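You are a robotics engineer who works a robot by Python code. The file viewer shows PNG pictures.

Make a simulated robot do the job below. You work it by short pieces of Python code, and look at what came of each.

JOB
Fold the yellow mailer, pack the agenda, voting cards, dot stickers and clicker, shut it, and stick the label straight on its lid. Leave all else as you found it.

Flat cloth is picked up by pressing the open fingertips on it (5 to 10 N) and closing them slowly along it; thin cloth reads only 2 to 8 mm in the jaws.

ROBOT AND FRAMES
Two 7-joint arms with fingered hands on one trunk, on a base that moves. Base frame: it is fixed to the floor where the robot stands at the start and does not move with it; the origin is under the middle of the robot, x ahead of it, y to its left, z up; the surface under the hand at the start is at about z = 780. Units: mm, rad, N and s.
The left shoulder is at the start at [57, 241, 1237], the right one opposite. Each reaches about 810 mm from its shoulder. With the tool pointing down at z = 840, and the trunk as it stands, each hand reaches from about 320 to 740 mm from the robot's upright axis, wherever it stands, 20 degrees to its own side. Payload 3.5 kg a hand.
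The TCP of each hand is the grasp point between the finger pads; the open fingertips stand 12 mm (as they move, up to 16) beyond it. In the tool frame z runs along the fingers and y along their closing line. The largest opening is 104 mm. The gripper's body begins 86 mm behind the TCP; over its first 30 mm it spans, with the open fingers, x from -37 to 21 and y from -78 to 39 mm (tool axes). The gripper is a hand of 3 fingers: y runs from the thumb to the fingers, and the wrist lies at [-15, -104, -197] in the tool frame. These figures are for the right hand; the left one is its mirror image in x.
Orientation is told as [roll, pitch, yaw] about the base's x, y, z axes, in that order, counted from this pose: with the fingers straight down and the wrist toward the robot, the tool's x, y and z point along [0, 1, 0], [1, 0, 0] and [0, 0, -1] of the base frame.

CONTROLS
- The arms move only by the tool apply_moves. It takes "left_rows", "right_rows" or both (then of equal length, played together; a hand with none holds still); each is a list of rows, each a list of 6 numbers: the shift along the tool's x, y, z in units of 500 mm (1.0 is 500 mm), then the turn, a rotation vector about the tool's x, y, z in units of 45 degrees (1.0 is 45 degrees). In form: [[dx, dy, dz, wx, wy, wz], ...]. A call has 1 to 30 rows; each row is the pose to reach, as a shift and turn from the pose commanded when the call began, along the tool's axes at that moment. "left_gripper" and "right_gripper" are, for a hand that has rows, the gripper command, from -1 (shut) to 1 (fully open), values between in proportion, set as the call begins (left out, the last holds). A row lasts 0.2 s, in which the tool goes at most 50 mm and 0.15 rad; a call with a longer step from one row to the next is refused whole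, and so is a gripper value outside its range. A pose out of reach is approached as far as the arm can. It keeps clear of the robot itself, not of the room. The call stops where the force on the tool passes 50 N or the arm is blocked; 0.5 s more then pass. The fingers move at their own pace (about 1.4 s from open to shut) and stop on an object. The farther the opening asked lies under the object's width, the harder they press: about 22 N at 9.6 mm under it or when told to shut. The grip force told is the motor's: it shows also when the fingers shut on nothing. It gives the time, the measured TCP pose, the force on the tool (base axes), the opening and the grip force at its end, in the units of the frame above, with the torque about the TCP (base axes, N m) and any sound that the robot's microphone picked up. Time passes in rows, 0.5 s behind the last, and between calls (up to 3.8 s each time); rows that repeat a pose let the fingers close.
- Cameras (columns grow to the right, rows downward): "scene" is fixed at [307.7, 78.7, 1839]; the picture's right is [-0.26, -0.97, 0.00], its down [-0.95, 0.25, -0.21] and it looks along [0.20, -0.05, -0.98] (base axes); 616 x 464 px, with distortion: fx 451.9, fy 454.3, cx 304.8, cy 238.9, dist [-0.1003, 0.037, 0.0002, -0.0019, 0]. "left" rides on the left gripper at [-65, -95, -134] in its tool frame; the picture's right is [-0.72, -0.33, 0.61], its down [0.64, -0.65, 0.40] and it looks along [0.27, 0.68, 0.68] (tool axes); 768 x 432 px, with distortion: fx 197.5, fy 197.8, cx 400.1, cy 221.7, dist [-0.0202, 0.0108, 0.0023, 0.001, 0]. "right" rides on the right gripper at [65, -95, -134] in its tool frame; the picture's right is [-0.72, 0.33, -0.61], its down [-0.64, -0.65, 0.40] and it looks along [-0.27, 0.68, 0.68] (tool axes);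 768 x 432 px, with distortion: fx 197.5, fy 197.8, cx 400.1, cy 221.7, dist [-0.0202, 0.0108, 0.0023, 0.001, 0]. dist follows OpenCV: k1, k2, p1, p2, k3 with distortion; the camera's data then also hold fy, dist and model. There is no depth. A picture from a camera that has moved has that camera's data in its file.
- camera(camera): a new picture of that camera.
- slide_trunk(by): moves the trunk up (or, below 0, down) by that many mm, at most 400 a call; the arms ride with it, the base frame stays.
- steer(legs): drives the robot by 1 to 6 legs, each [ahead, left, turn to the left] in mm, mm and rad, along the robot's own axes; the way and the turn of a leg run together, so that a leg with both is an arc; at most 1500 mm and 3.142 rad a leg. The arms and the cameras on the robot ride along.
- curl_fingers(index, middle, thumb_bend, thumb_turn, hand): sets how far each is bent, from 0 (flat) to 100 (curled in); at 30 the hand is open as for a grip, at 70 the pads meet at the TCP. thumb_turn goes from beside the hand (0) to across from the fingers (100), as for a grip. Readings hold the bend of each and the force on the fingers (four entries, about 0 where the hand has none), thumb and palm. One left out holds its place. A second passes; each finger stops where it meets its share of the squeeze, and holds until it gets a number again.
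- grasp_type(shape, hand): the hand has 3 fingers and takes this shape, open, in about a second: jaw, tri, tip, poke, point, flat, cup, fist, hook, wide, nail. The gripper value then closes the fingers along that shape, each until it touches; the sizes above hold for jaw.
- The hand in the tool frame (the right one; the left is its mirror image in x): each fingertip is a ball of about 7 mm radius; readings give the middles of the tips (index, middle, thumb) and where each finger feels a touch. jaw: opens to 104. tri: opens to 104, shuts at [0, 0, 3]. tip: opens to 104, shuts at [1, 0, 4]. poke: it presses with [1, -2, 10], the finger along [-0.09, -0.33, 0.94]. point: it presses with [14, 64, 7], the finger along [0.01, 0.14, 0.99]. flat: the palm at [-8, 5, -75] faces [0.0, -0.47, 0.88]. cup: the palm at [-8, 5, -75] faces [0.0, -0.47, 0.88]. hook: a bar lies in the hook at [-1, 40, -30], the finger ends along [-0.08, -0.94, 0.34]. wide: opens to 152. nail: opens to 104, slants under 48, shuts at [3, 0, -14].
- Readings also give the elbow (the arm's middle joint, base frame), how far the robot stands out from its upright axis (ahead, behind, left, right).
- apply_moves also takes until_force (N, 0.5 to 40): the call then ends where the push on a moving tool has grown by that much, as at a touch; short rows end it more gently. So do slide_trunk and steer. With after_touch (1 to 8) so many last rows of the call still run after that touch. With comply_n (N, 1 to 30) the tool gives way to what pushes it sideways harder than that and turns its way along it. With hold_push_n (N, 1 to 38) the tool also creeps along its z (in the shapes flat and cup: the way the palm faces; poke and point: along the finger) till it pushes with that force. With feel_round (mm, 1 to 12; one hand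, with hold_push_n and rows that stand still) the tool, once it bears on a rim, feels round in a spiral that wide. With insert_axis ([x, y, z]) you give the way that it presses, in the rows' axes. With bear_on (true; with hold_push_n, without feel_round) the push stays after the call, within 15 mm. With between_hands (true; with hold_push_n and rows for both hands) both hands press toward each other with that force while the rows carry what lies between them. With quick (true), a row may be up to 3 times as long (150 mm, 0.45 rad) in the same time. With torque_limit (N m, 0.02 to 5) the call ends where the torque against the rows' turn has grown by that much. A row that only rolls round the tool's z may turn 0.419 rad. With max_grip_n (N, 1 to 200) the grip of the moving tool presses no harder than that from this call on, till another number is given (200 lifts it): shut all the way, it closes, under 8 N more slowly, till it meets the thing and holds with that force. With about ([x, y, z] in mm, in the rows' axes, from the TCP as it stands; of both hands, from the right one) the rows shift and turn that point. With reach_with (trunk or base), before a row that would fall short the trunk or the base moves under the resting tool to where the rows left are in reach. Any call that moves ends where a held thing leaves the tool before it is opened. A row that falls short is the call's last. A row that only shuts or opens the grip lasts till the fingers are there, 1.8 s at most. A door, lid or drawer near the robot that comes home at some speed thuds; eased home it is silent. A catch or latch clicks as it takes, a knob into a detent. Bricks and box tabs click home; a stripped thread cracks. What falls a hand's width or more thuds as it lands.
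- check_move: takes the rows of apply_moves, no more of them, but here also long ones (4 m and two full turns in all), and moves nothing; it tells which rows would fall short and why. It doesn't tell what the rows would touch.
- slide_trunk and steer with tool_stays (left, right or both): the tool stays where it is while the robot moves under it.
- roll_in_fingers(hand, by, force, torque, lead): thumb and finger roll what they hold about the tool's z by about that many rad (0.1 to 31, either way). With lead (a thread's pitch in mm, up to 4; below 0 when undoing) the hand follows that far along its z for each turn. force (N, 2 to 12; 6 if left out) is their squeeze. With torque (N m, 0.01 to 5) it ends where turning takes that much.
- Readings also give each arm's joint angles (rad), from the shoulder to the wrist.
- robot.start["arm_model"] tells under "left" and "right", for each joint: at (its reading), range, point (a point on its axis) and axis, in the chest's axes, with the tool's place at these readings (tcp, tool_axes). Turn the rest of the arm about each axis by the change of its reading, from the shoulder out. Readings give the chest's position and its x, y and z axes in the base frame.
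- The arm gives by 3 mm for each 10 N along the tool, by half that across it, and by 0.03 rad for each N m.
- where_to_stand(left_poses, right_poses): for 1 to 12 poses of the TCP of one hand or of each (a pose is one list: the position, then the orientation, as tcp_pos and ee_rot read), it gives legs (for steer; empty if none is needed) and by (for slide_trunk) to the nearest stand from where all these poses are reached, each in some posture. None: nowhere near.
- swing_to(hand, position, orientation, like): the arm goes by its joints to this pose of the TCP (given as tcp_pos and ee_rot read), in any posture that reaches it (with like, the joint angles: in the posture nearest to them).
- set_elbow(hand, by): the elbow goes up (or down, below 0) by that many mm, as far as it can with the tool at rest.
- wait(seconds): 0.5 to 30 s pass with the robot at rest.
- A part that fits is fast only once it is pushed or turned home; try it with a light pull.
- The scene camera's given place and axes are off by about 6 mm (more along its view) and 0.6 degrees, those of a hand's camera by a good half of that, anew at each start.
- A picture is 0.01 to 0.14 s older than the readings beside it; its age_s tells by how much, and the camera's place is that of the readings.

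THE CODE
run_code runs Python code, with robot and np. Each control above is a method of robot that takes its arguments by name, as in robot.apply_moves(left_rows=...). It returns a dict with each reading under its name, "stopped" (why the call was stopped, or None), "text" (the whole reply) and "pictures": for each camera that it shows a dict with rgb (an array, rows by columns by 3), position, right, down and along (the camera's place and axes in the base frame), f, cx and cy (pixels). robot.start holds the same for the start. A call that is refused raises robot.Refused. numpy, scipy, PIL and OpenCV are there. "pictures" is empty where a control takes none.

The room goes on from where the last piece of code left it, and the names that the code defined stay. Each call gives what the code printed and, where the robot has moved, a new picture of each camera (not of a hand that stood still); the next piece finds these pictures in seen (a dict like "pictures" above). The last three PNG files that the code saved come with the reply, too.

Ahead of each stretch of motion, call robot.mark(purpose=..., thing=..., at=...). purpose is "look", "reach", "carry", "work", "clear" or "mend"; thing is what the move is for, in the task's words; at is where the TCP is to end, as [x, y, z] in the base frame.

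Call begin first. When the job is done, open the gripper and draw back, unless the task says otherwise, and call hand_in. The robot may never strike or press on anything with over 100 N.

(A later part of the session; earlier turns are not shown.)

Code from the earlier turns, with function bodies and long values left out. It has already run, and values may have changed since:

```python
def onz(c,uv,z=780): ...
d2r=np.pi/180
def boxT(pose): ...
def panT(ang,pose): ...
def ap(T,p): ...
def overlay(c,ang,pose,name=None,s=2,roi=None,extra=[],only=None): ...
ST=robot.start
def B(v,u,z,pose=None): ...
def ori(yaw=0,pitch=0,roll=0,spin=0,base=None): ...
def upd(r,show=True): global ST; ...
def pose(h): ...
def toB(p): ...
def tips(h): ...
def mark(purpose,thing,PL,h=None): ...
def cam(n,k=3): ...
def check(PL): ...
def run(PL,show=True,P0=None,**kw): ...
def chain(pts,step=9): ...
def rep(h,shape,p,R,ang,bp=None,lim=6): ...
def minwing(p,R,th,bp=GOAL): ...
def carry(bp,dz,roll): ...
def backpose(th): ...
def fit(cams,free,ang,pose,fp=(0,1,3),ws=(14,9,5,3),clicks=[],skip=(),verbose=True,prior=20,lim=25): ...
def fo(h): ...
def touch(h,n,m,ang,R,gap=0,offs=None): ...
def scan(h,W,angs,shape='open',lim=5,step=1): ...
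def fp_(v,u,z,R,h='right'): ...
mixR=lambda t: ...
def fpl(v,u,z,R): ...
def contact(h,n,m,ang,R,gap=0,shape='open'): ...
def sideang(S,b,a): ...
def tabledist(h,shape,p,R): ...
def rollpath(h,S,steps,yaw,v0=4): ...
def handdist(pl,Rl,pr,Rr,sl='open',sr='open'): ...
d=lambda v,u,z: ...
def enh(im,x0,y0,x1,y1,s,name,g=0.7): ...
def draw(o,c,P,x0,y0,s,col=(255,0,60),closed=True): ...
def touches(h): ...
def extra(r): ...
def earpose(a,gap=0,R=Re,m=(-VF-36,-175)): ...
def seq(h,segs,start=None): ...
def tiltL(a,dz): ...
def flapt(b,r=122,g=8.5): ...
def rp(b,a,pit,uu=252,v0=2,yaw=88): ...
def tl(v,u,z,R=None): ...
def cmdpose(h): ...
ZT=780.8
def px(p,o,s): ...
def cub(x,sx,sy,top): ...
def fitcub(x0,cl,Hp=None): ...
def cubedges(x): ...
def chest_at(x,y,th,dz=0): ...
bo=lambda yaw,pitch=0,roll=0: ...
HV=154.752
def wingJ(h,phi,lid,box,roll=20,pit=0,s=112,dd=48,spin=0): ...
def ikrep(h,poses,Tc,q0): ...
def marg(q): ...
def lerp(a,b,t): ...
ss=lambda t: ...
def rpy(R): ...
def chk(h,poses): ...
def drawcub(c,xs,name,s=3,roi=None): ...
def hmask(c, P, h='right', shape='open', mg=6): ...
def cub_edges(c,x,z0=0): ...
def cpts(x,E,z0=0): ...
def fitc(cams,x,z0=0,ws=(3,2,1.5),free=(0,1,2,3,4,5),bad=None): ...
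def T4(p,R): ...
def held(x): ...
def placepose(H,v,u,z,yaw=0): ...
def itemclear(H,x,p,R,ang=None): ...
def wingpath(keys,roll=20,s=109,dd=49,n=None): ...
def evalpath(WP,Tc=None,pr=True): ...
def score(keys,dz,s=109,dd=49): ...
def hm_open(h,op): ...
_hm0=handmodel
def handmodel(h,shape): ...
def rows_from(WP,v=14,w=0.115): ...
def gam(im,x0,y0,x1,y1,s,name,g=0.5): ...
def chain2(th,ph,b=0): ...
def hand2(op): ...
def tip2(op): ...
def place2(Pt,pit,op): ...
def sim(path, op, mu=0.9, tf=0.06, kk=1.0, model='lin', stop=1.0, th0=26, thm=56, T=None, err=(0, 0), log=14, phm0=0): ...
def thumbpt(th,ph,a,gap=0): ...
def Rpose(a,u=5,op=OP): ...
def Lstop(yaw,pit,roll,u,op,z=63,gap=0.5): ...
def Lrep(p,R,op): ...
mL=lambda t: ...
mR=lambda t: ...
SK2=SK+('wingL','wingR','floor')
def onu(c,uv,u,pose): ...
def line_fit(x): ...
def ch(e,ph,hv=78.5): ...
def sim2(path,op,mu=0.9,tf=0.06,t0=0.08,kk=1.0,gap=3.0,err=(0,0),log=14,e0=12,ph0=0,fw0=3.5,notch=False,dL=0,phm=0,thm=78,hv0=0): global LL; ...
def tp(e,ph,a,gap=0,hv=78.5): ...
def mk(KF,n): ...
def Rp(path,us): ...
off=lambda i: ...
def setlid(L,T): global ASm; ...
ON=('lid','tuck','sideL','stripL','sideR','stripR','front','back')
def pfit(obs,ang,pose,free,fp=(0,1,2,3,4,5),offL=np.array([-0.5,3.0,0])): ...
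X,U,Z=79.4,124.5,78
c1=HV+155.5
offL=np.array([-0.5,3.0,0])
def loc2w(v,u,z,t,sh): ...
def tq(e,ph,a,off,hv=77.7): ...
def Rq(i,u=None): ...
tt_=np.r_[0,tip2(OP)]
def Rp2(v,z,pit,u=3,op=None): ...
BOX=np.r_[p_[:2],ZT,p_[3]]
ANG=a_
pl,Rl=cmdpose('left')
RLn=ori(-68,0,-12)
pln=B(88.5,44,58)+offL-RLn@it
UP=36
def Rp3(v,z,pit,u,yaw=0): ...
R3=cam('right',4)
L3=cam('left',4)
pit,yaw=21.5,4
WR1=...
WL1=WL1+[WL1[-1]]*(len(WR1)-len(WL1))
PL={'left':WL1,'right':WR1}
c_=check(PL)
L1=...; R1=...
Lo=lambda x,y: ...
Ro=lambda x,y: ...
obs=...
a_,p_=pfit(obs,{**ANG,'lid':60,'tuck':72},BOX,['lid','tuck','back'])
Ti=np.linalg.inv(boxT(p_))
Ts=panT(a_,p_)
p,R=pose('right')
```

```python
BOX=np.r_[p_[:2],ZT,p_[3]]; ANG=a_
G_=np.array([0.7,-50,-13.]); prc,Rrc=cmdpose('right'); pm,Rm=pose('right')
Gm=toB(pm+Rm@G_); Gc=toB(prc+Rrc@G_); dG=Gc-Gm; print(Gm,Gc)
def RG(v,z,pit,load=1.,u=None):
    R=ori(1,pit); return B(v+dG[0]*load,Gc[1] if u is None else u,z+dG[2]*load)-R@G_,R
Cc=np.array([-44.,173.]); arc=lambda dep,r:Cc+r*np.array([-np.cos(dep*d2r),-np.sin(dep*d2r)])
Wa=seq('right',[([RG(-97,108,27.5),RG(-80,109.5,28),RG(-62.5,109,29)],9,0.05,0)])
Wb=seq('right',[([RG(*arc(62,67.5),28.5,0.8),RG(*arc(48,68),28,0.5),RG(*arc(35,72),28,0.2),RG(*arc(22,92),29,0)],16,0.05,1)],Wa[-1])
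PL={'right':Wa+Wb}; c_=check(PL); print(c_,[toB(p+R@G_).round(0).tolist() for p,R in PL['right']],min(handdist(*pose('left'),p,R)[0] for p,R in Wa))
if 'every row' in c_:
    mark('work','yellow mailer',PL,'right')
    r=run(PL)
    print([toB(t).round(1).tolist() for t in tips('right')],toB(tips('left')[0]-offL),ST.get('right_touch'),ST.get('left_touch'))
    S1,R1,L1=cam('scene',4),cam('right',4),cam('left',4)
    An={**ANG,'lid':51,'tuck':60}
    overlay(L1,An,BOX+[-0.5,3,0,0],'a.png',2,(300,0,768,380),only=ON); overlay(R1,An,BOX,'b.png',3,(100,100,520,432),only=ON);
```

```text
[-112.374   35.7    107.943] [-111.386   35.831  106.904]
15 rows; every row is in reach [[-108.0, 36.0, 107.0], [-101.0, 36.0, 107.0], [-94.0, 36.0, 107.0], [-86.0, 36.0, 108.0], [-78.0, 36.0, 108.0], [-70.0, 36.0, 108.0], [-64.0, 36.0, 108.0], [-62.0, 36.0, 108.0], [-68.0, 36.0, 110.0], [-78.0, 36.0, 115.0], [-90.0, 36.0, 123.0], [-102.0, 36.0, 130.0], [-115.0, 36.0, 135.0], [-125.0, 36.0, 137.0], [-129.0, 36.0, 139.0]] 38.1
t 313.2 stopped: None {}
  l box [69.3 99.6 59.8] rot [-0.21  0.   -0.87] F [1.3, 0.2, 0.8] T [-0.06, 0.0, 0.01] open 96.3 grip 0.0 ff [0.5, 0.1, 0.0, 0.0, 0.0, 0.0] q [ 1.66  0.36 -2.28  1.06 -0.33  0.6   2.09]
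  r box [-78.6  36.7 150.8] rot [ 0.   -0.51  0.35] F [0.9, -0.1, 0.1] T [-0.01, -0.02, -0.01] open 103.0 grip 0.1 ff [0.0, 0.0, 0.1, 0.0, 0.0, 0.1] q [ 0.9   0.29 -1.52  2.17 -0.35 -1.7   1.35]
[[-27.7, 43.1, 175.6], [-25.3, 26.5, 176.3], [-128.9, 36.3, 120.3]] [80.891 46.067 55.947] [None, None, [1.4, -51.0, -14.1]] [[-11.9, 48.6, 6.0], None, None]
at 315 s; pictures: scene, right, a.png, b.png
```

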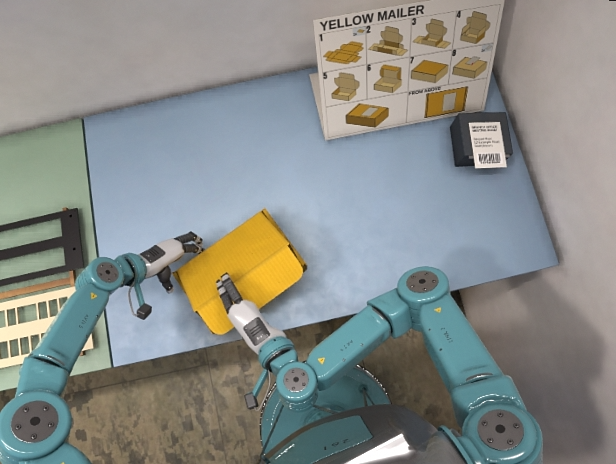

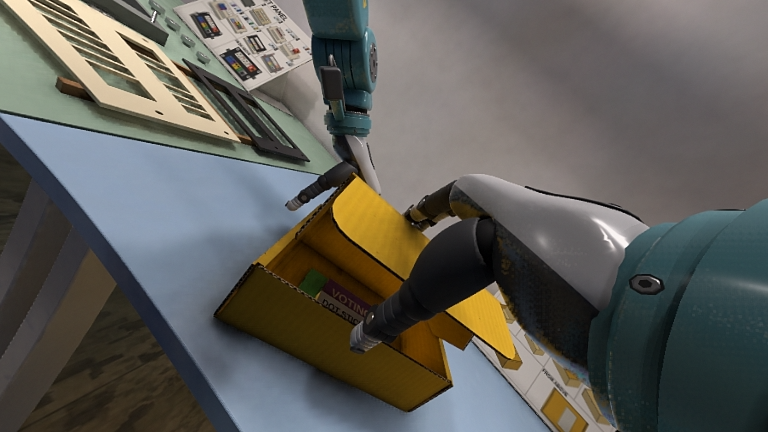

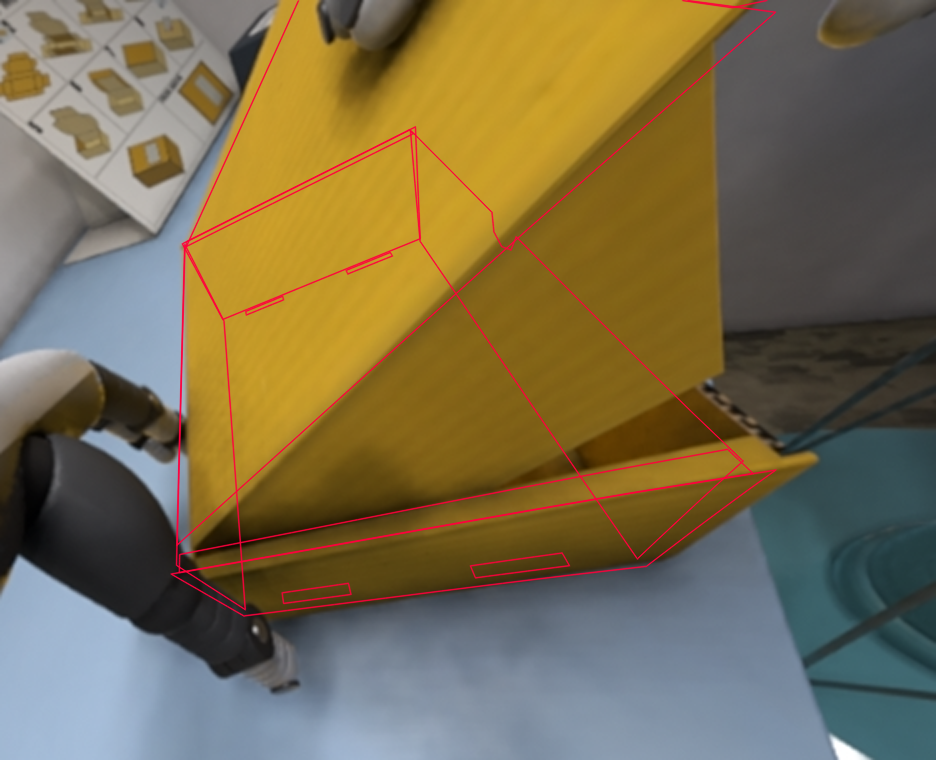

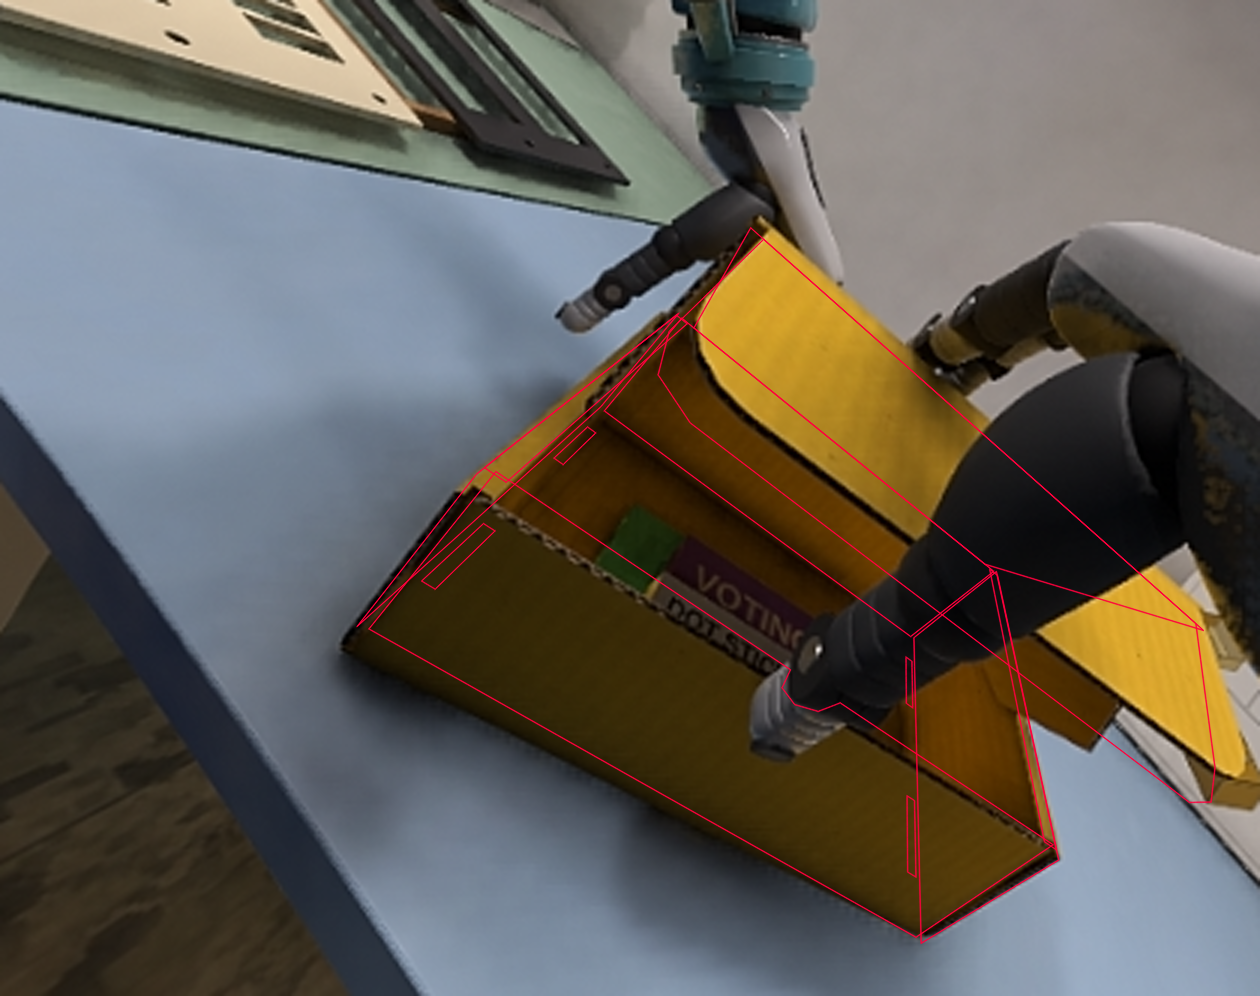

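```python
R2=cam('right',16); L2=cam('left',16); S2=cam('scene',8)
gam(R2['rgb'],245,230,465,410,6,'a.png',0.45); gam(L2['rgb'],530,160,720,270,7,'b.png',0.5); gam(S2['rgb'],150,190,330,350,6,'c.png',0.6)
print(toB(R2['position']),toB(L2['position']),toB(S2['position']))
```

```text
[-222.231   96.642  221.462] [  5.538 174.265 205.05 ] [-192.365  -51.312 1052.782]
at 321 s; pictures: a.png, b.png, c.png
```

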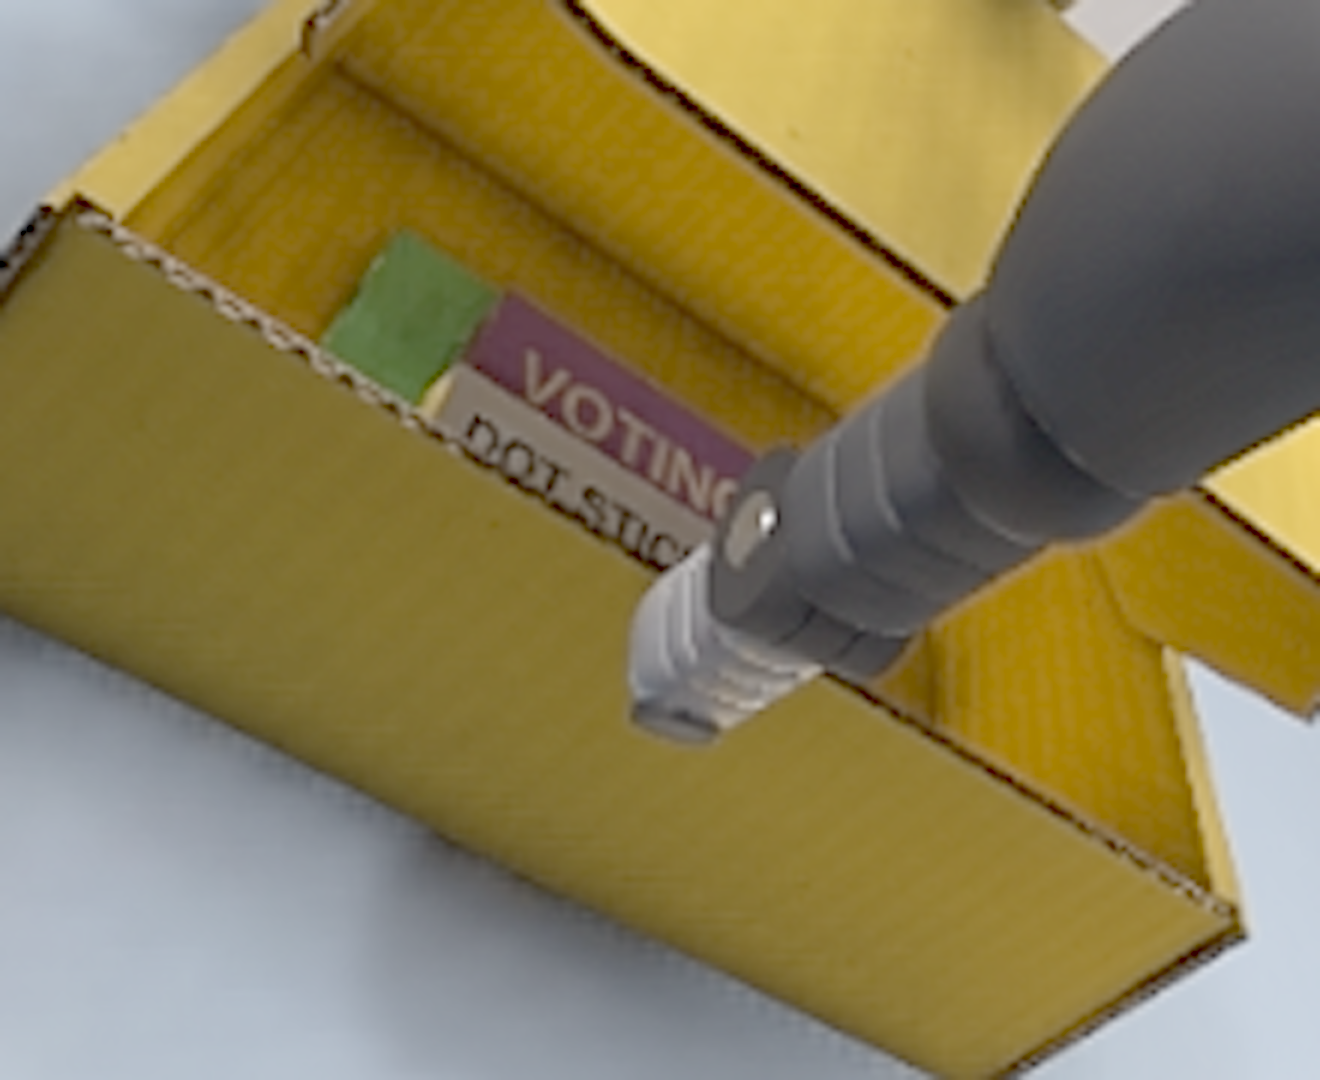

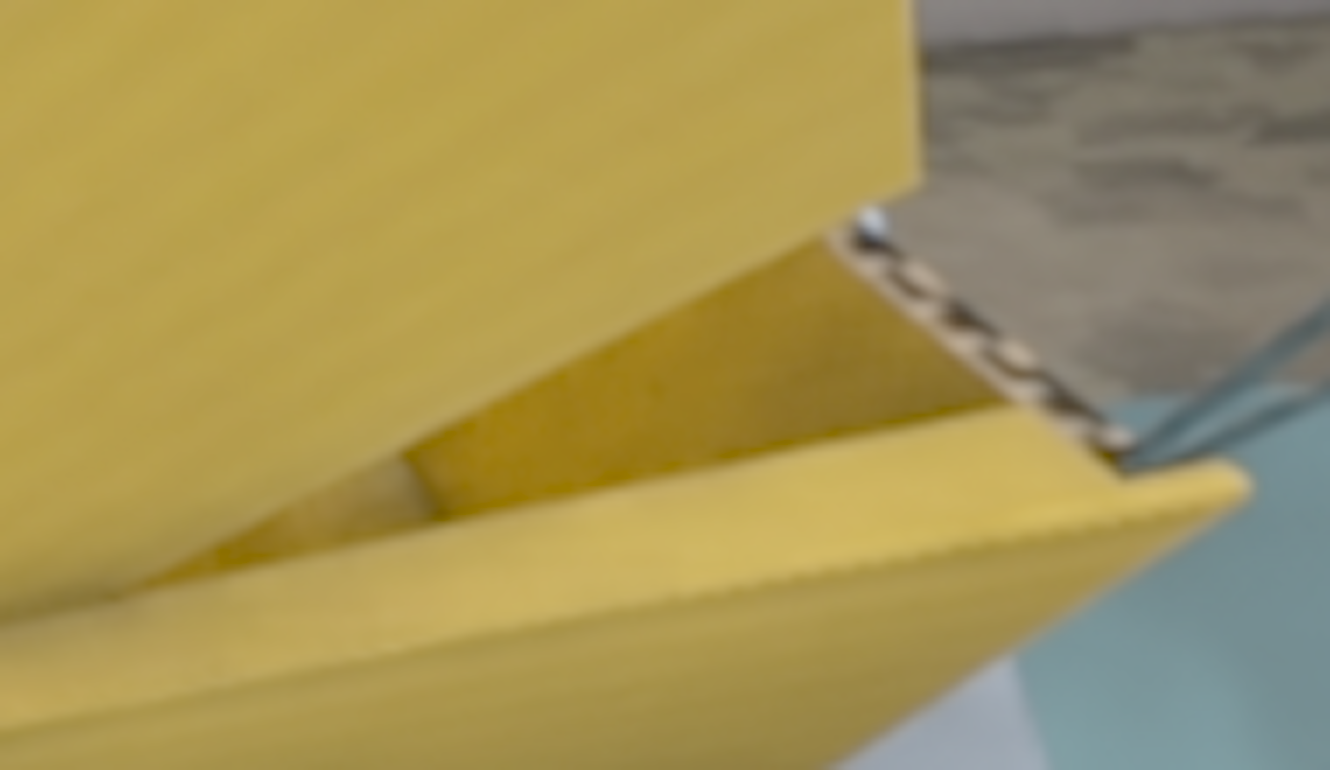

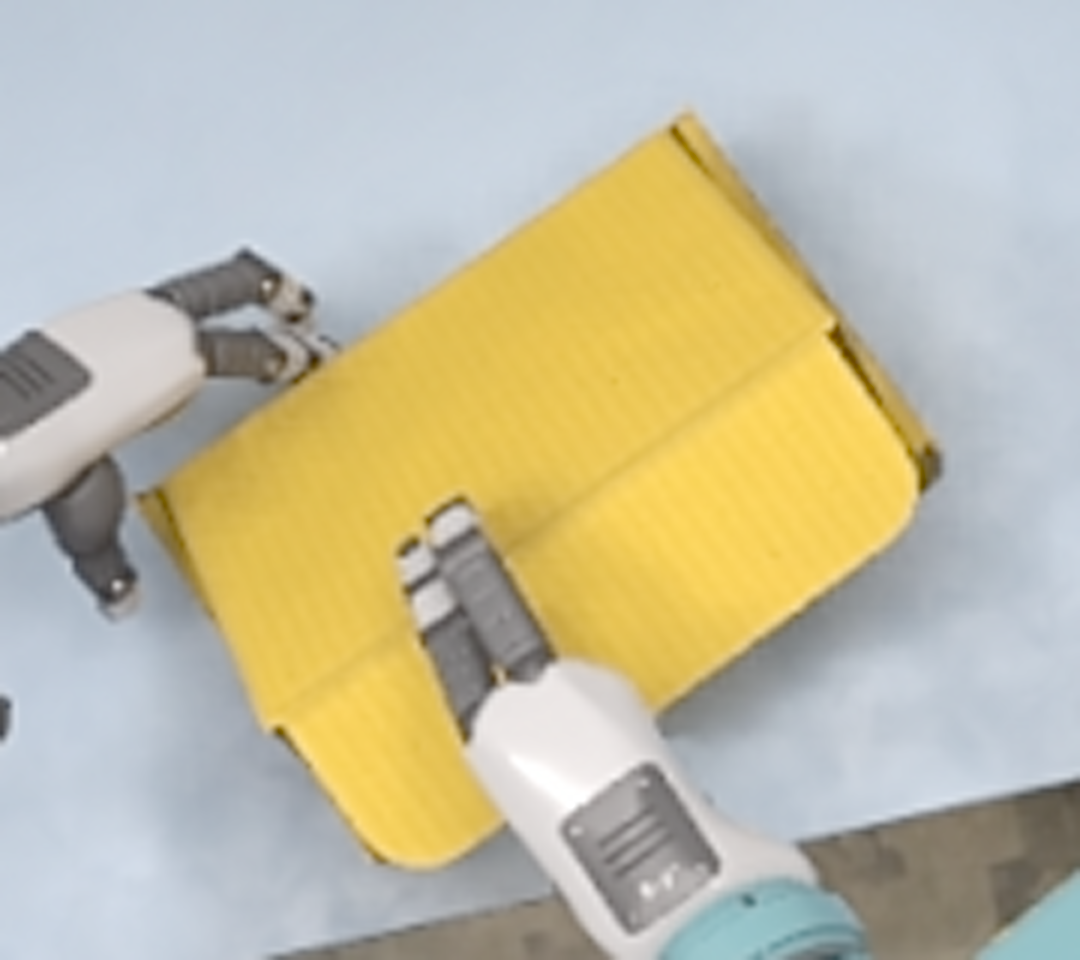

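```python
S1,R1,L1=S2,R2,L2
So=lambda x,y:(150+x/6,190+y/6); R6=lambda x,y:(245+x/6,230+y/6)
obs=[(L1,'floor',[-X,U,Z],Lo(817,458)),(L1,'floor',[-X,U,0.5],Lo(662,560)),(L1,'floor',[X,-U,Z],Lo(184,247)),
(R1,'floor',[-X,U,Z],Ro(457,492)),(R1,'floor',[-X,U,0.5],Ro(342,648)),(R1,'floor',[-X,-U,0.5],Ro(922,937)),(R1,'floor',[-X,-U,Z],Ro(1057,852)),(R1,'tuck',[c1+1,107,0],Ro(767,232)),(R1,'tuck',[c1+67,90,0],Ro(742,412)),(R1,'tuck',[c1+67,-90,0],Ro(1222,768)),(R1,'floor',[X-1.3,113.5,2.7],R6(337,62)),
(S1,'floor',[X,-U,Z],So(690,108)),(S1,'floor',[X,U,Z],So(137,500)),(S1,'floor',[-X,-U,Z],So(935,445)),(S1,'lid',[c1,112,0],So(265,732)),(S1,'lid',[c1,-112,0],So(836,320))]
a_,p_=pfit(obs,{**ANG,'lid':50,'tuck':55},BOX,['lid','tuck','back'],fp=(0,1,3))
Ti=np.linalg.inv(boxT(p_)); print(ap(Ti,tips('right')),ap(Ti,tips('left')-offL))
Ts=panT(a_,p_); print('hinge',ap(Ti,ap(Ts['lid'],[HV,0,1])),'crease',ap(Ti,ap(Ts['lid'],[c1,0,1])),'tip',ap(Ti,ap(Ts['tuck'],[c1+67,0,1])))
for nm,uv,z in(('agenda RL',R6(403,232),11.7),('agenda L',R6(322,345),11.7),('agenda rear',R6(497,288),11.7),('cards RL',R6(510,292),25),('cards rear',R6(762,450),25),('stick RL',R6(457,365),35),('stick rear',R6(715,525),35),('limit',R6(560,515),35),('limit47',R6(560,515),47)):
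    print(nm,ap(Ti,onz(R1,[np.array(uv)-0.5],ZT+z)[0]).round(1))
```

```text
[481.889 194.2   780.8     0.371   0.      0.   ] {'lid': 53.6, 'tuck': 53.1, 'back': 87.1} res [0.9 2.1 3.2 3.8 1.1 2.1 4.  2.  2.8 0.3 1.  0.9 0.8 1.4 1.5 0.7]
[[ -23.783   43.543  175.638]
 [ -22.006   26.898  176.276]
 [-125.126   40.799  120.262]] [[ 84.877  42.254  55.947]
 [102.861  40.225  53.618]
 [ 54.759 149.132  58.425]]
hinge [83.193  0.    76.295] crease [-37.144   0.    174.779] tip [-102.199    0.     158.754]
agenda RL [25.5 74.3 11.7]
agenda L [-15.4  76.   11.7]
agenda rear [27.3 47.4 11.7]
cards RL [13.2 47.8 25. ]
cards rear [ 15.9 -29.6  25. ]
stick RL [-24.4  54.3  35. ]
stick rear [-23.6 -13.1  35. ]
limit [-42.5  22.8  35. ]
limit47 [-53.6  28.   47. ]
at 321 s; pictures: none, as the robot has not moved
```

```python
BOX=np.r_[p_[:2],ZT,p_[3]]; ANG={**a_,'front':91,'wingL':87,'wingR':87}
_hm1=handmodel
def handmodel(h,shape):
    if shape!='wide': return _hm1(h,shape)
    P={'index':chain([(12,33,-77,10),(9,62,-42,9),(7,76,-22,7.5),(6,79,-11,7)]),'middle':chain([(-13,35,-79,10),(-12,64,-42,9),(-11,77,-22,7.5),(-11,79,-10,7)]),'thumb':chain([(6,-22,-86,16),(3,-50,-55,12),(1,-69,-26,8.5),(0,-79,-10,7.5)])}
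    S=np.concatenate([np.array(v) for v in P.values()]); N=np.concatenate([[k]*len(v) for k,v in P.items()]); S0,N0=_hm0(h,'open'); k=np.isin(N0,['palm','wrist','cam'])
    return np.r_[S,S0[k]],np.r_[N,N0[k]]
tw=np.array([-1,-80.,-11.])
def Rw_(v,z,pit,u=41):
    R=ori(0,pit); return B(v,u,z)-R@tw,R
def tiltpt(al,ov=0,z0=66):
    a=al*d2r; x,y=166.5-ov,77-z0; return 79-(x*np.cos(a)+y*np.sin(a)),77+x*np.sin(a)-y*np.cos(a)-3.5*al/24
W1=seq('right',[([Rw_(-122,90,47),Rw_(-100,67,60),Rw_(-91,66,62)],20,0.11,1)])
W2=[Rw_(*tiltpt(a),62-a) for a in np.linspace(0,24,9)]
print(check({'right':W1+W2}))
for p,R in W1: print(toB(p+R@tw).round(0),rep('right','wide',p,R,ANG,BOX,12),rep('right',104,p,R,ANG,BOX,6))
pl,Rl=pose('left')
for al in(0,12,24):
    a=al*d2r; c=np.array([79-(79*np.cos(a)+77*np.sin(a)),77+79*np.sin(a)-77*np.cos(a)-3.5*al/24]); bp=np.r_[B(c[0],0,c[1]),BOX[3],0,a]
    o=rep('left',104,pl-offL,Rl,{**ANG,'back':90,'lid':51},bp,14); print(al,{k:v for k,v in o.items() if 'table' not in k},handdist(pl,Rl,*W2[al//3],104,'wide'))
```

```text
16 rows; every row is in reach
[-146.   40.  116.] {} {'lid/index': 4.9, 'lid/middle': 4.3}
[-138.   40.  107.] {} {}
[-129.   41.   96.] {} {}
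[-118.   41.   86.] {} {}
[-108.   41.   75.] {} {'front/thumb': 2.0}
[-99.  41.  68.] {'front/thumb': 10.8} {'front/thumb': -6.5}
[-91.  41.  66.] {'front/thumb': 2.9, 'tuck/thumb': 11.6} {'front/thumb': -0.1}
0 {'back/index': 0.2, 'lid/index': 2.8, 'lid/thumb': 11.8, 'beL/thumb': 10.5, 'sideL/thumb': 6.1, 'stripL/thumb': 6.1, 'inL/thumb': 12.5, 'wingL/thumb': 11.8} (105.1, np.str_('palm'), np.str_('index'))
12 {'back/index': 2.4, 'lid/index': 2.7, 'lid/thumb': 10.1, 'beL/thumb': 9.8, 'sideL/thumb': 5.4, 'stripL/thumb': 5.4, 'inL/thumb': 12.1, 'wingL/thumb': 10.1} (91.6, np.str_('palm'), np.str_('index'))
24 {'back/index': 2.2, 'lid/index': 2.2, 'lid/thumb': 7.2, 'beL/thumb': 8.9, 'sideL/thumb': 4.8, 'stripL/thumb': 4.8, 'inL/thumb': 11.6, 'wingL/thumb': 7.2} (80.4, np.str_('palm'), np.str_('index'))
at 323 s; pictures: scene
```

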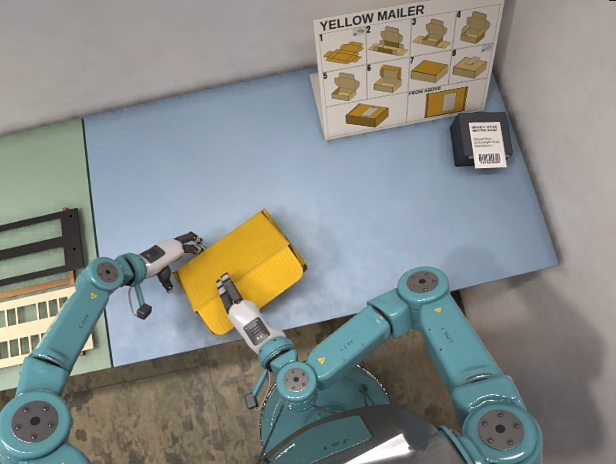

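```python
import inspect
print(ANG,BOX)
print(tips('right'),tips('left'))
print(pose('right'),pose('left'))
```

```text
{'front': 91, 'feL': 90, 'feR': 90, 'back': np.float64(87.08577346449049), 'lid': np.float64(53.617057820042504), 'beR': 90, 'sideR': 90, 'inR': 90, 'wingR': 87, 'tuck': np.float64(53.13537161651557), 'beL': 90, 'sideL': 90, 'stripL': 90, 'inL': 90, 'stripR': 90, 'wingL': 87} [481.889 194.2   780.8     0.371]
[[443.929 226.148 956.438]
 [451.625 211.282 957.076]
 [350.486 186.825 901.062]] [[545.155 267.367 836.747]
 [562.65  272.001 834.418]
 [478.315 356.037 839.225]]
(array([397.9, 203.6, 931.6]), array([[-0.341,  0.82 ,  0.459],
       [ 0.94 ,  0.298,  0.166],
       [ 0.   ,  0.488, -0.873]])) (array([517.3, 311.2, 840.6]), array([[ 0.749,  0.643, -0.164],
       [ 0.629, -0.766, -0.132],
       [-0.21 , -0.004, -0.978]]))
at 323 s; pictures: none, as the robot has not moved
```

```python
S0=cam('scene');R0=cam('right');L0=cam('left')
gam(S0['rgb'],130,130,370,330,4,'a.png',0.8)
gam(R0['rgb'],150,0,768,432,2,'b.png',0.6)
gam(L0['rgb'],0,0,768,432,1.6,'c.png',0.7)
print([ (toB(p).round(1)) for p,R in W1], len(W2))
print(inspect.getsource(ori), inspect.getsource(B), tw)
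```

```text
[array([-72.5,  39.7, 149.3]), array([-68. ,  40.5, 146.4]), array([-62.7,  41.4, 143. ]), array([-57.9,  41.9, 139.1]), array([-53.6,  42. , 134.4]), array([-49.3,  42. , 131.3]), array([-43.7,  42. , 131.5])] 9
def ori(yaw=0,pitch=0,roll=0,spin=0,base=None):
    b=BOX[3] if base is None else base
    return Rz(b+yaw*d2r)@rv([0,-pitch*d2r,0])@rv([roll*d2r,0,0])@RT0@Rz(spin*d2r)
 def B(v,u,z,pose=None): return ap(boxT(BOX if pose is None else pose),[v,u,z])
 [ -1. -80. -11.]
at 326 s; pictures: a.png, b.png, c.png
```

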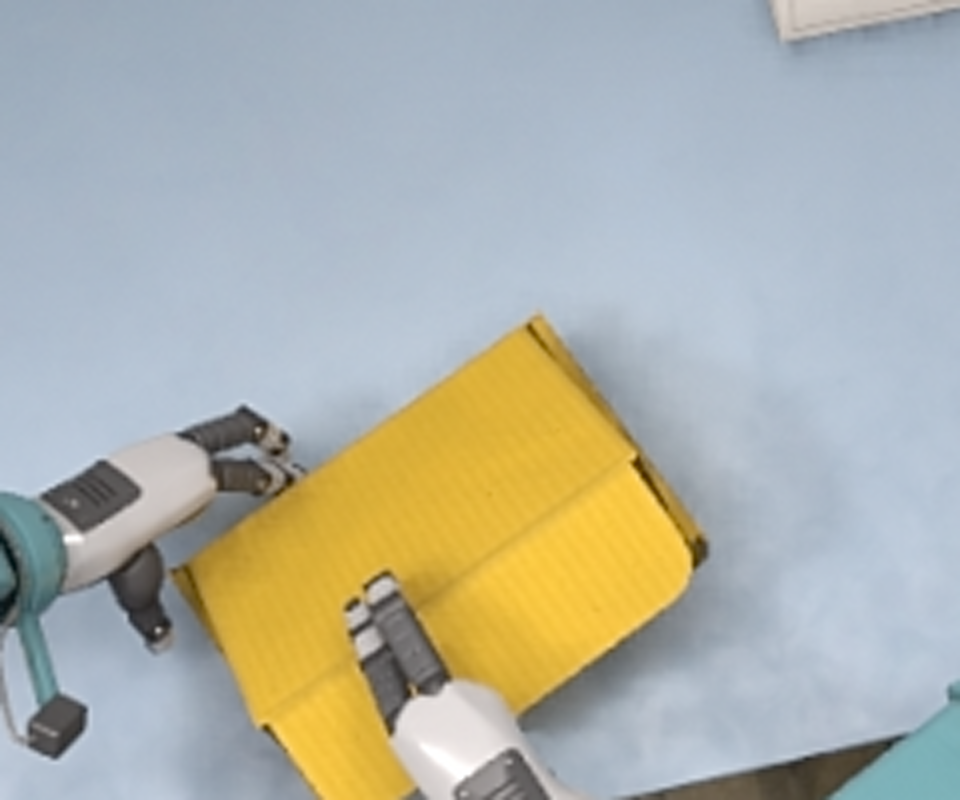

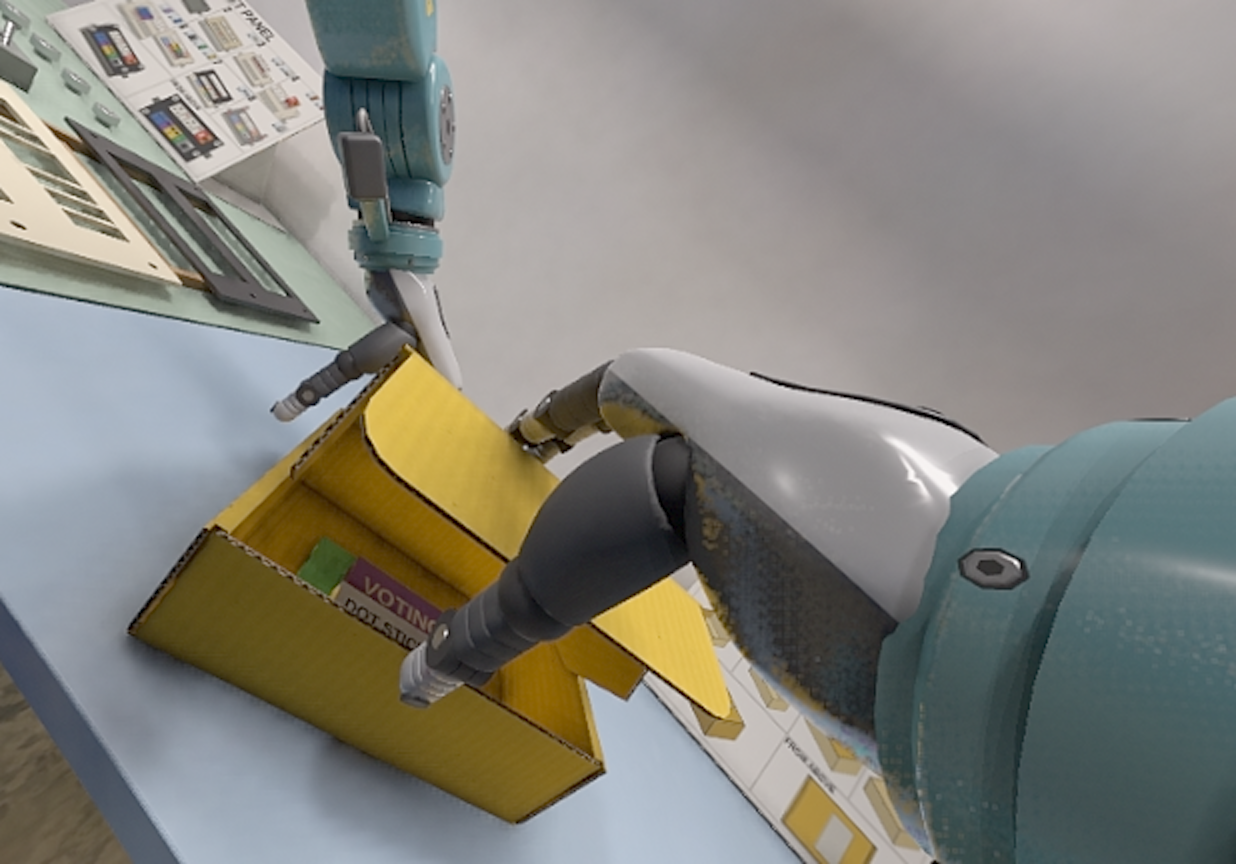

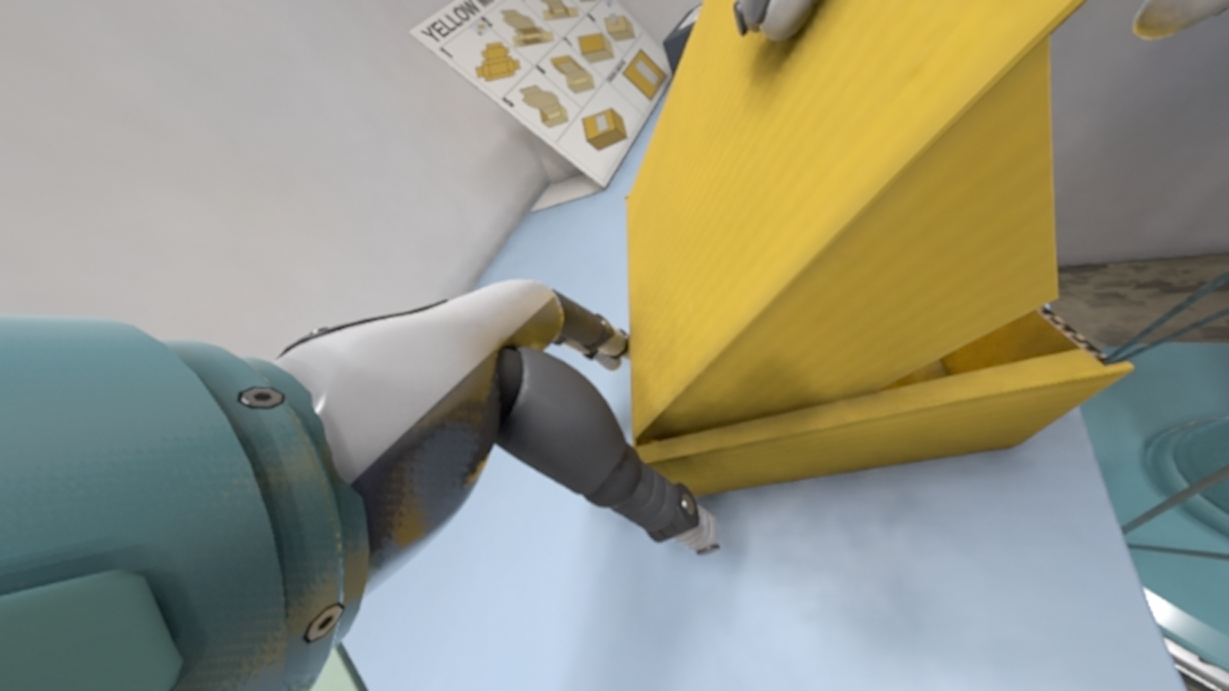

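```python
print(type(W1), len(W1))
PL={'right':W1}
print(check(PL))
mark('mend','yellow mailer',PL)
r=run(PL,right_gripper=1)
print(toB(tips('right')).round(1), toB(tips('left')+0).round(1))
```

```text
<class 'list'> 7
7 rows; every row is in reach
t 329.9 stopped: None {}
  l box [75.8 96.5 59.9] rot [-0.21  0.   -0.87] F [0.2, -0.1, -0.6] T [-0.01, 0.03, 0.01] open 98.0 grip 0.0 ff [0.0, 0.0, 0.0, 0.0, 0.1, 0.1] q [ 1.66  0.36 -2.28  1.05 -0.33  0.6   2.08]
  r box [-45.4  41.3 132.4] rot [-0.01 -1.08  0.38] F [-0.1, -0.7, 0.0] T [0.0, -0.03, -0.01] open 150.9 grip 0.1 ff [0.1, 0.0, 0.1, 0.0, 0.0, 0.0] q [ 0.84  0.28 -1.8   1.8  -1.08 -1.55  1.75]
[[-18.9  48.3 210.9]
 [-18.   30.7 211.2]
 [-98.4  41.7  66.4]] [[ 86.5  42.2  57. ]
 [103.8  43.5  53.7]
 [ 55.7 152.4  58.5]]
at 330 s; pictures: scene, right
```

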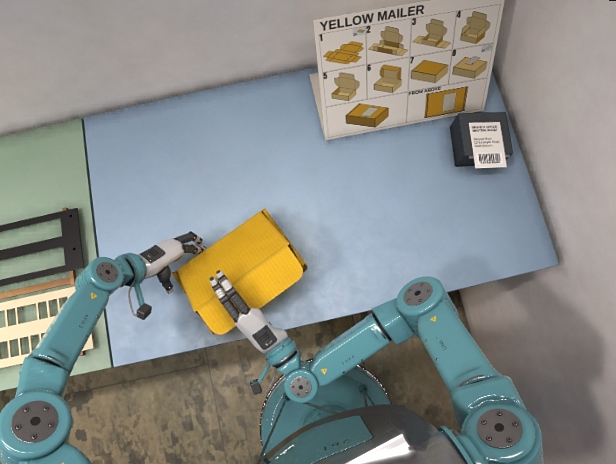

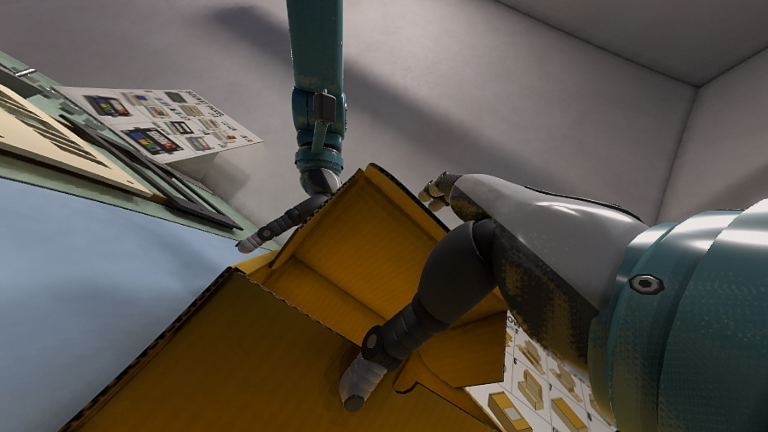

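```python
print(ST['right_fingertips'])
R1=cam('right')
gam(R1['rgb'],200,150,560,432,3,'a.png',0.5)
tw_old=tw.copy()
tw=np.array(ST['right_fingertips'][2],float)
for a in (0,6,12,18,24):
    print(a,np.round(tiltpt(a),1), toB(Rw_(*tiltpt(a),62-a)[0]).round(1))
p,R=Rw_(-86,66,62)
print(rep('right','wide',p,R,ANG,BOX,14))
```

```text
[[6.6, 81.8, -13.7], [-11.0, 82.4, -13.0], [0.8, -83.2, -15.5]]
0 [-87.5  66. ] [-34.8  40.2 132.2]
6 [-87.7  82.6] [-28.4  40.2 142.9]
12 [-86.1  99.1] [-20.8  40.2 152.9]
18 [-82.8 115.4] [-12.1  40.2 162. ]
24 [-77.6 131.2] [ -2.5  40.2 170.2]
{'front/thumb': -7.5, 'tuck/thumb': 1.3, 'tuck/palm': 5.3}
at 332 s; pictures: a.png
```

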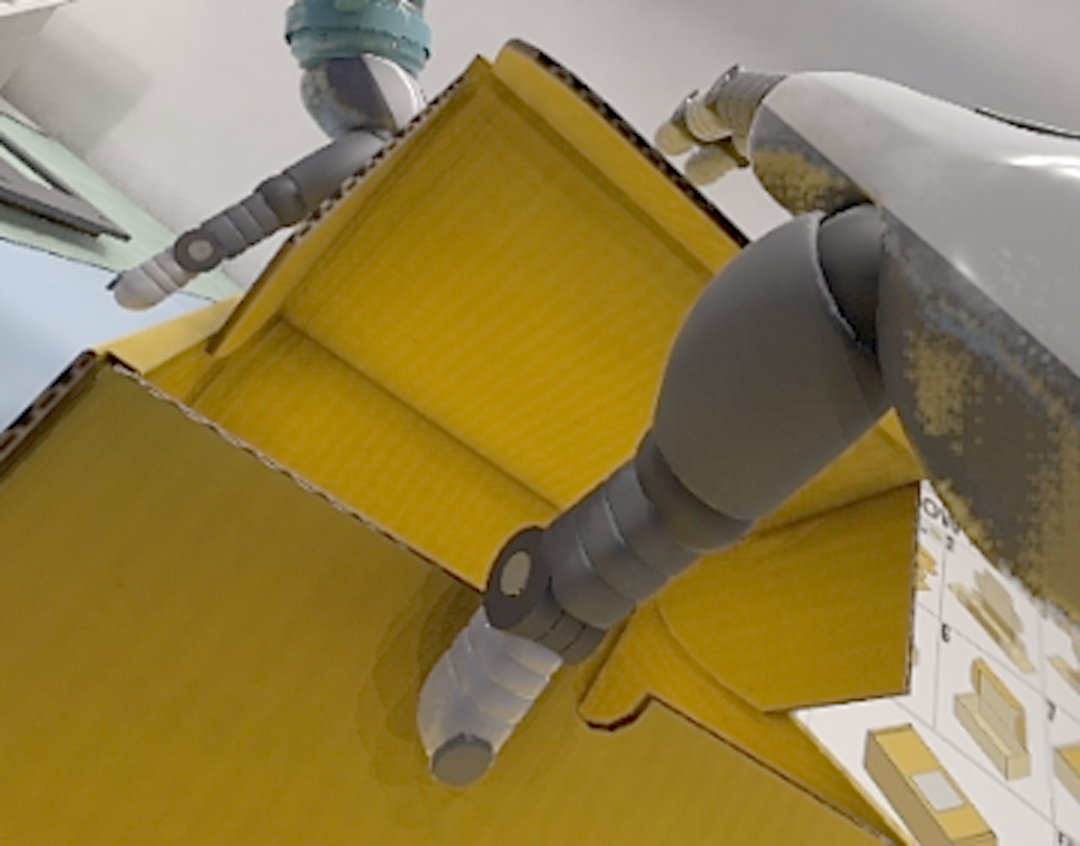

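```python
p,R=pose('right'); vdir=B(1,0,0)-B(0,0,0)
W=[(p+vdir*s,R) for s in (3,6,7,7,7,7,7,7)]
PL={'right':W}; mark('mend','yellow mailer',PL)
ax=[float(x) for x in R.T@vdir]
r=run(PL,P0={'right':(p,R)},hold_push_n=8,insert_axis=ax,bear_on=True)
print(toB(tips('right')).round(1), toB(tips('left')+0).round(1))
print(r['text'])
```

```text
t 334.4 stopped: None {}
  l box [77.6 95.2 60.7] rot [-0.21  0.   -0.87] F [2.8, 0.9, 0.5] T [-0.02, 0.05, 0.15] open 98.9 grip 0.1 ff [3.0, 0.0, 0.0, 0.1, 0.0, 0.0] q [ 1.66  0.36 -2.28  1.05 -0.32  0.59  2.09]
  r box [-24.4  40.9 131.7] rot [-0.01 -1.07  0.38] F [-2.6, -0.9, -0.8] T [-0.05, 0.16, 0.01] open 152.1 grip 0.1 ff [0.1, 0.1, 0.0, 0.0, 3.0, 0.1] q [ 0.86  0.27 -1.76  1.75 -1.05 -1.51  1.77]
[[  2.8  48.  210. ]
 [  3.7  30.4 210.3]
 [-79.9  40.1  65.3]] [[ 90.7  36.3  59.6]
 [106.   42.4  54.5]
 [ 57.2 151.   59.4]]
t: 334.4
left_tcp_pos: [519.7, 311.1, 841.5]
left_ee_rot: [-0.212, 0.005, -0.867]
left_contact_force: [2.8, 0.9, 0.5]
left_mean force: [1.98, 0.96, -0.69]
left_ft_torque: [-0.02, 0.05, 0.15]
left_opening: 98.9
left_grasp_force: 0.1
left_shape: jaw
left_bend: [29.0, 30.0, 34.0, 97.0]
left_finger forces: [3.0, 0.0, 0.0, 0.1, 0.0, 0.0]
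left_fingertips: [[-6.6, 60.0, 2.2], [10.6, 59.2, 3.8], [-0.7, -59.4, 1.8]]
left_touch: [[-12.2, 51.7, -13.1], -, -]
left_joint angles: [1.656, 0.356, -2.285, 1.051, -0.325, 0.593, 2.087]
left_elbow: [271.2, 488.5, 1186.2]
right_tcp_pos: [444.3, 223.5, 912.5]
right_ee_rot: [-0.01, -1.071, 0.382]
right_contact_force: [-2.6, -0.9, -0.8]
right_mean force: [-2.42, -0.65, -0.09]
right_still pressing with: 8
right_ft_torque: [-0.05, 0.16, 0.01]
right_opening: 152.1
right_grasp_force: 0.1
right_shape: wide
right_bend: [14.0, 16.0, 0.0, 100.0]
right_finger forces: [0.1, 0.1, 0.0, 0.0, 3.0, 0.1]
right_fingertips: [[6.6, 81.8, -13.7], [-11.0, 82.4, -13.0], [-0.4, -84.9, -16.9]]
right_touch: [-, -, [-1.1, -78.1, -13.1]]
right_joint angles: [0.857, 0.269, -1.765, 1.751, -1.047, -1.506, 1.77]
right_elbow: [298.5, -136.0, 992.2]
right joints allow a turn about the tool's z of: [1.396, -5.061]
trunk travel left (down, up): [-311.0, 443.0]
robot x, y, heading: [-17.3, 101.7, 0.194]
stands out: [623.0, 240.0, 402.0, 351.0]
chest position: [26.9, 111.6, 1218.2]
chest axes: [[0.9751, 0.1877, -0.1184], [-0.189, 0.982, 0.0], [0.1163, 0.0223, 0.993]]
at 334 s; pictures: scene, right
```

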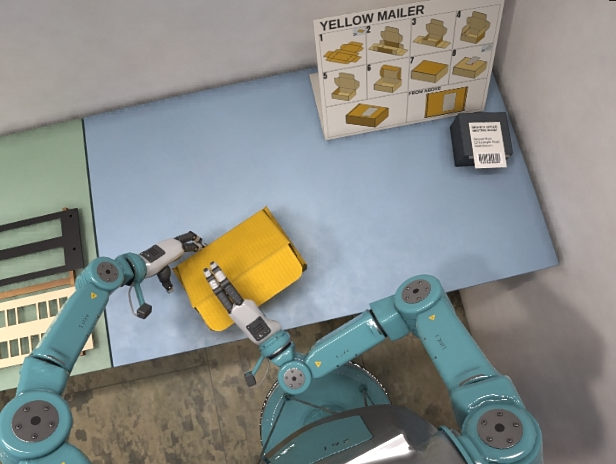

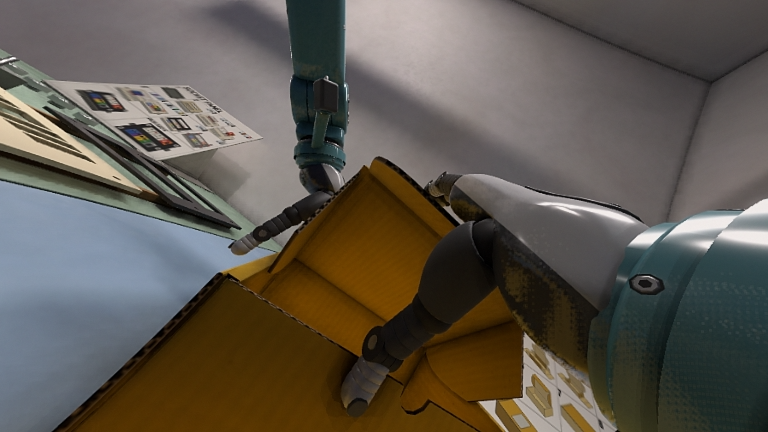

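```python
r=upd(robot.wait(seconds=0.5))
print(toB(tips('right')).round(1), toB(tips('left')+0).round(1))
print(ST['right_touch'],ST['left_touch'],ST['right_fingertips'],ST['left_fingertips'])
R1=cam('right');L1=cam('left');S1=cam('scene')
gam(R1['rgb'],100,100,560,432,2.5,'a.png',0.5)
gam(L1['rgb'],300,0,768,432,2.2,'b.png',0.7)
gam(S1['rgb'],130,160,370,360,4,'c.png',0.8)
```

```text
t 334.9 stopped: None {}
  l box [78.1 95.6 60.9] rot [-0.21  0.   -0.87] F [3.1, 1.5, -1.9] T [0.04, 0.05, 0.26] open 98.9 grip 0.1 ff [4.5, 0.0, 0.0, 0.1, 0.1, 0.0] q [ 1.66  0.36 -2.28  1.05 -0.32  0.59  2.09]
  r box [-23.8  41.2 131.4] rot [-0.01 -1.07  0.38] F [-5.6, -1.6, -0.2] T [-0.12, 0.33, 0.0] open 152.1 grip 0.0 ff [0.0, 0.0, 0.0, 0.0, 5.0, 0.1] q [ 0.86  0.27 -1.76  1.75 -1.04 -1.5   1.77]
[[  3.6  48.3 209.7]
 [  4.5  30.7 210. ]
 [-78.2  40.8  65. ]] [[ 91.1  36.6  59.8]
 [106.4  42.7  54.7]
 [ 57.8 151.4  59.6]]
[None, None, [-0.3, -78.6, -12.1]] [[-11.9, 50.2, -13.1], None, None] [[6.6, 81.8, -13.7], [-11.0, 82.4, -13.0], [0.1, -84.4, -15.8]] [[-6.6, 60.0, 2.2], [10.6, 59.2, 3.8], [-0.7, -59.4, 1.8]]
at 335 s; pictures: scene, a.png, b.png, c.png
```

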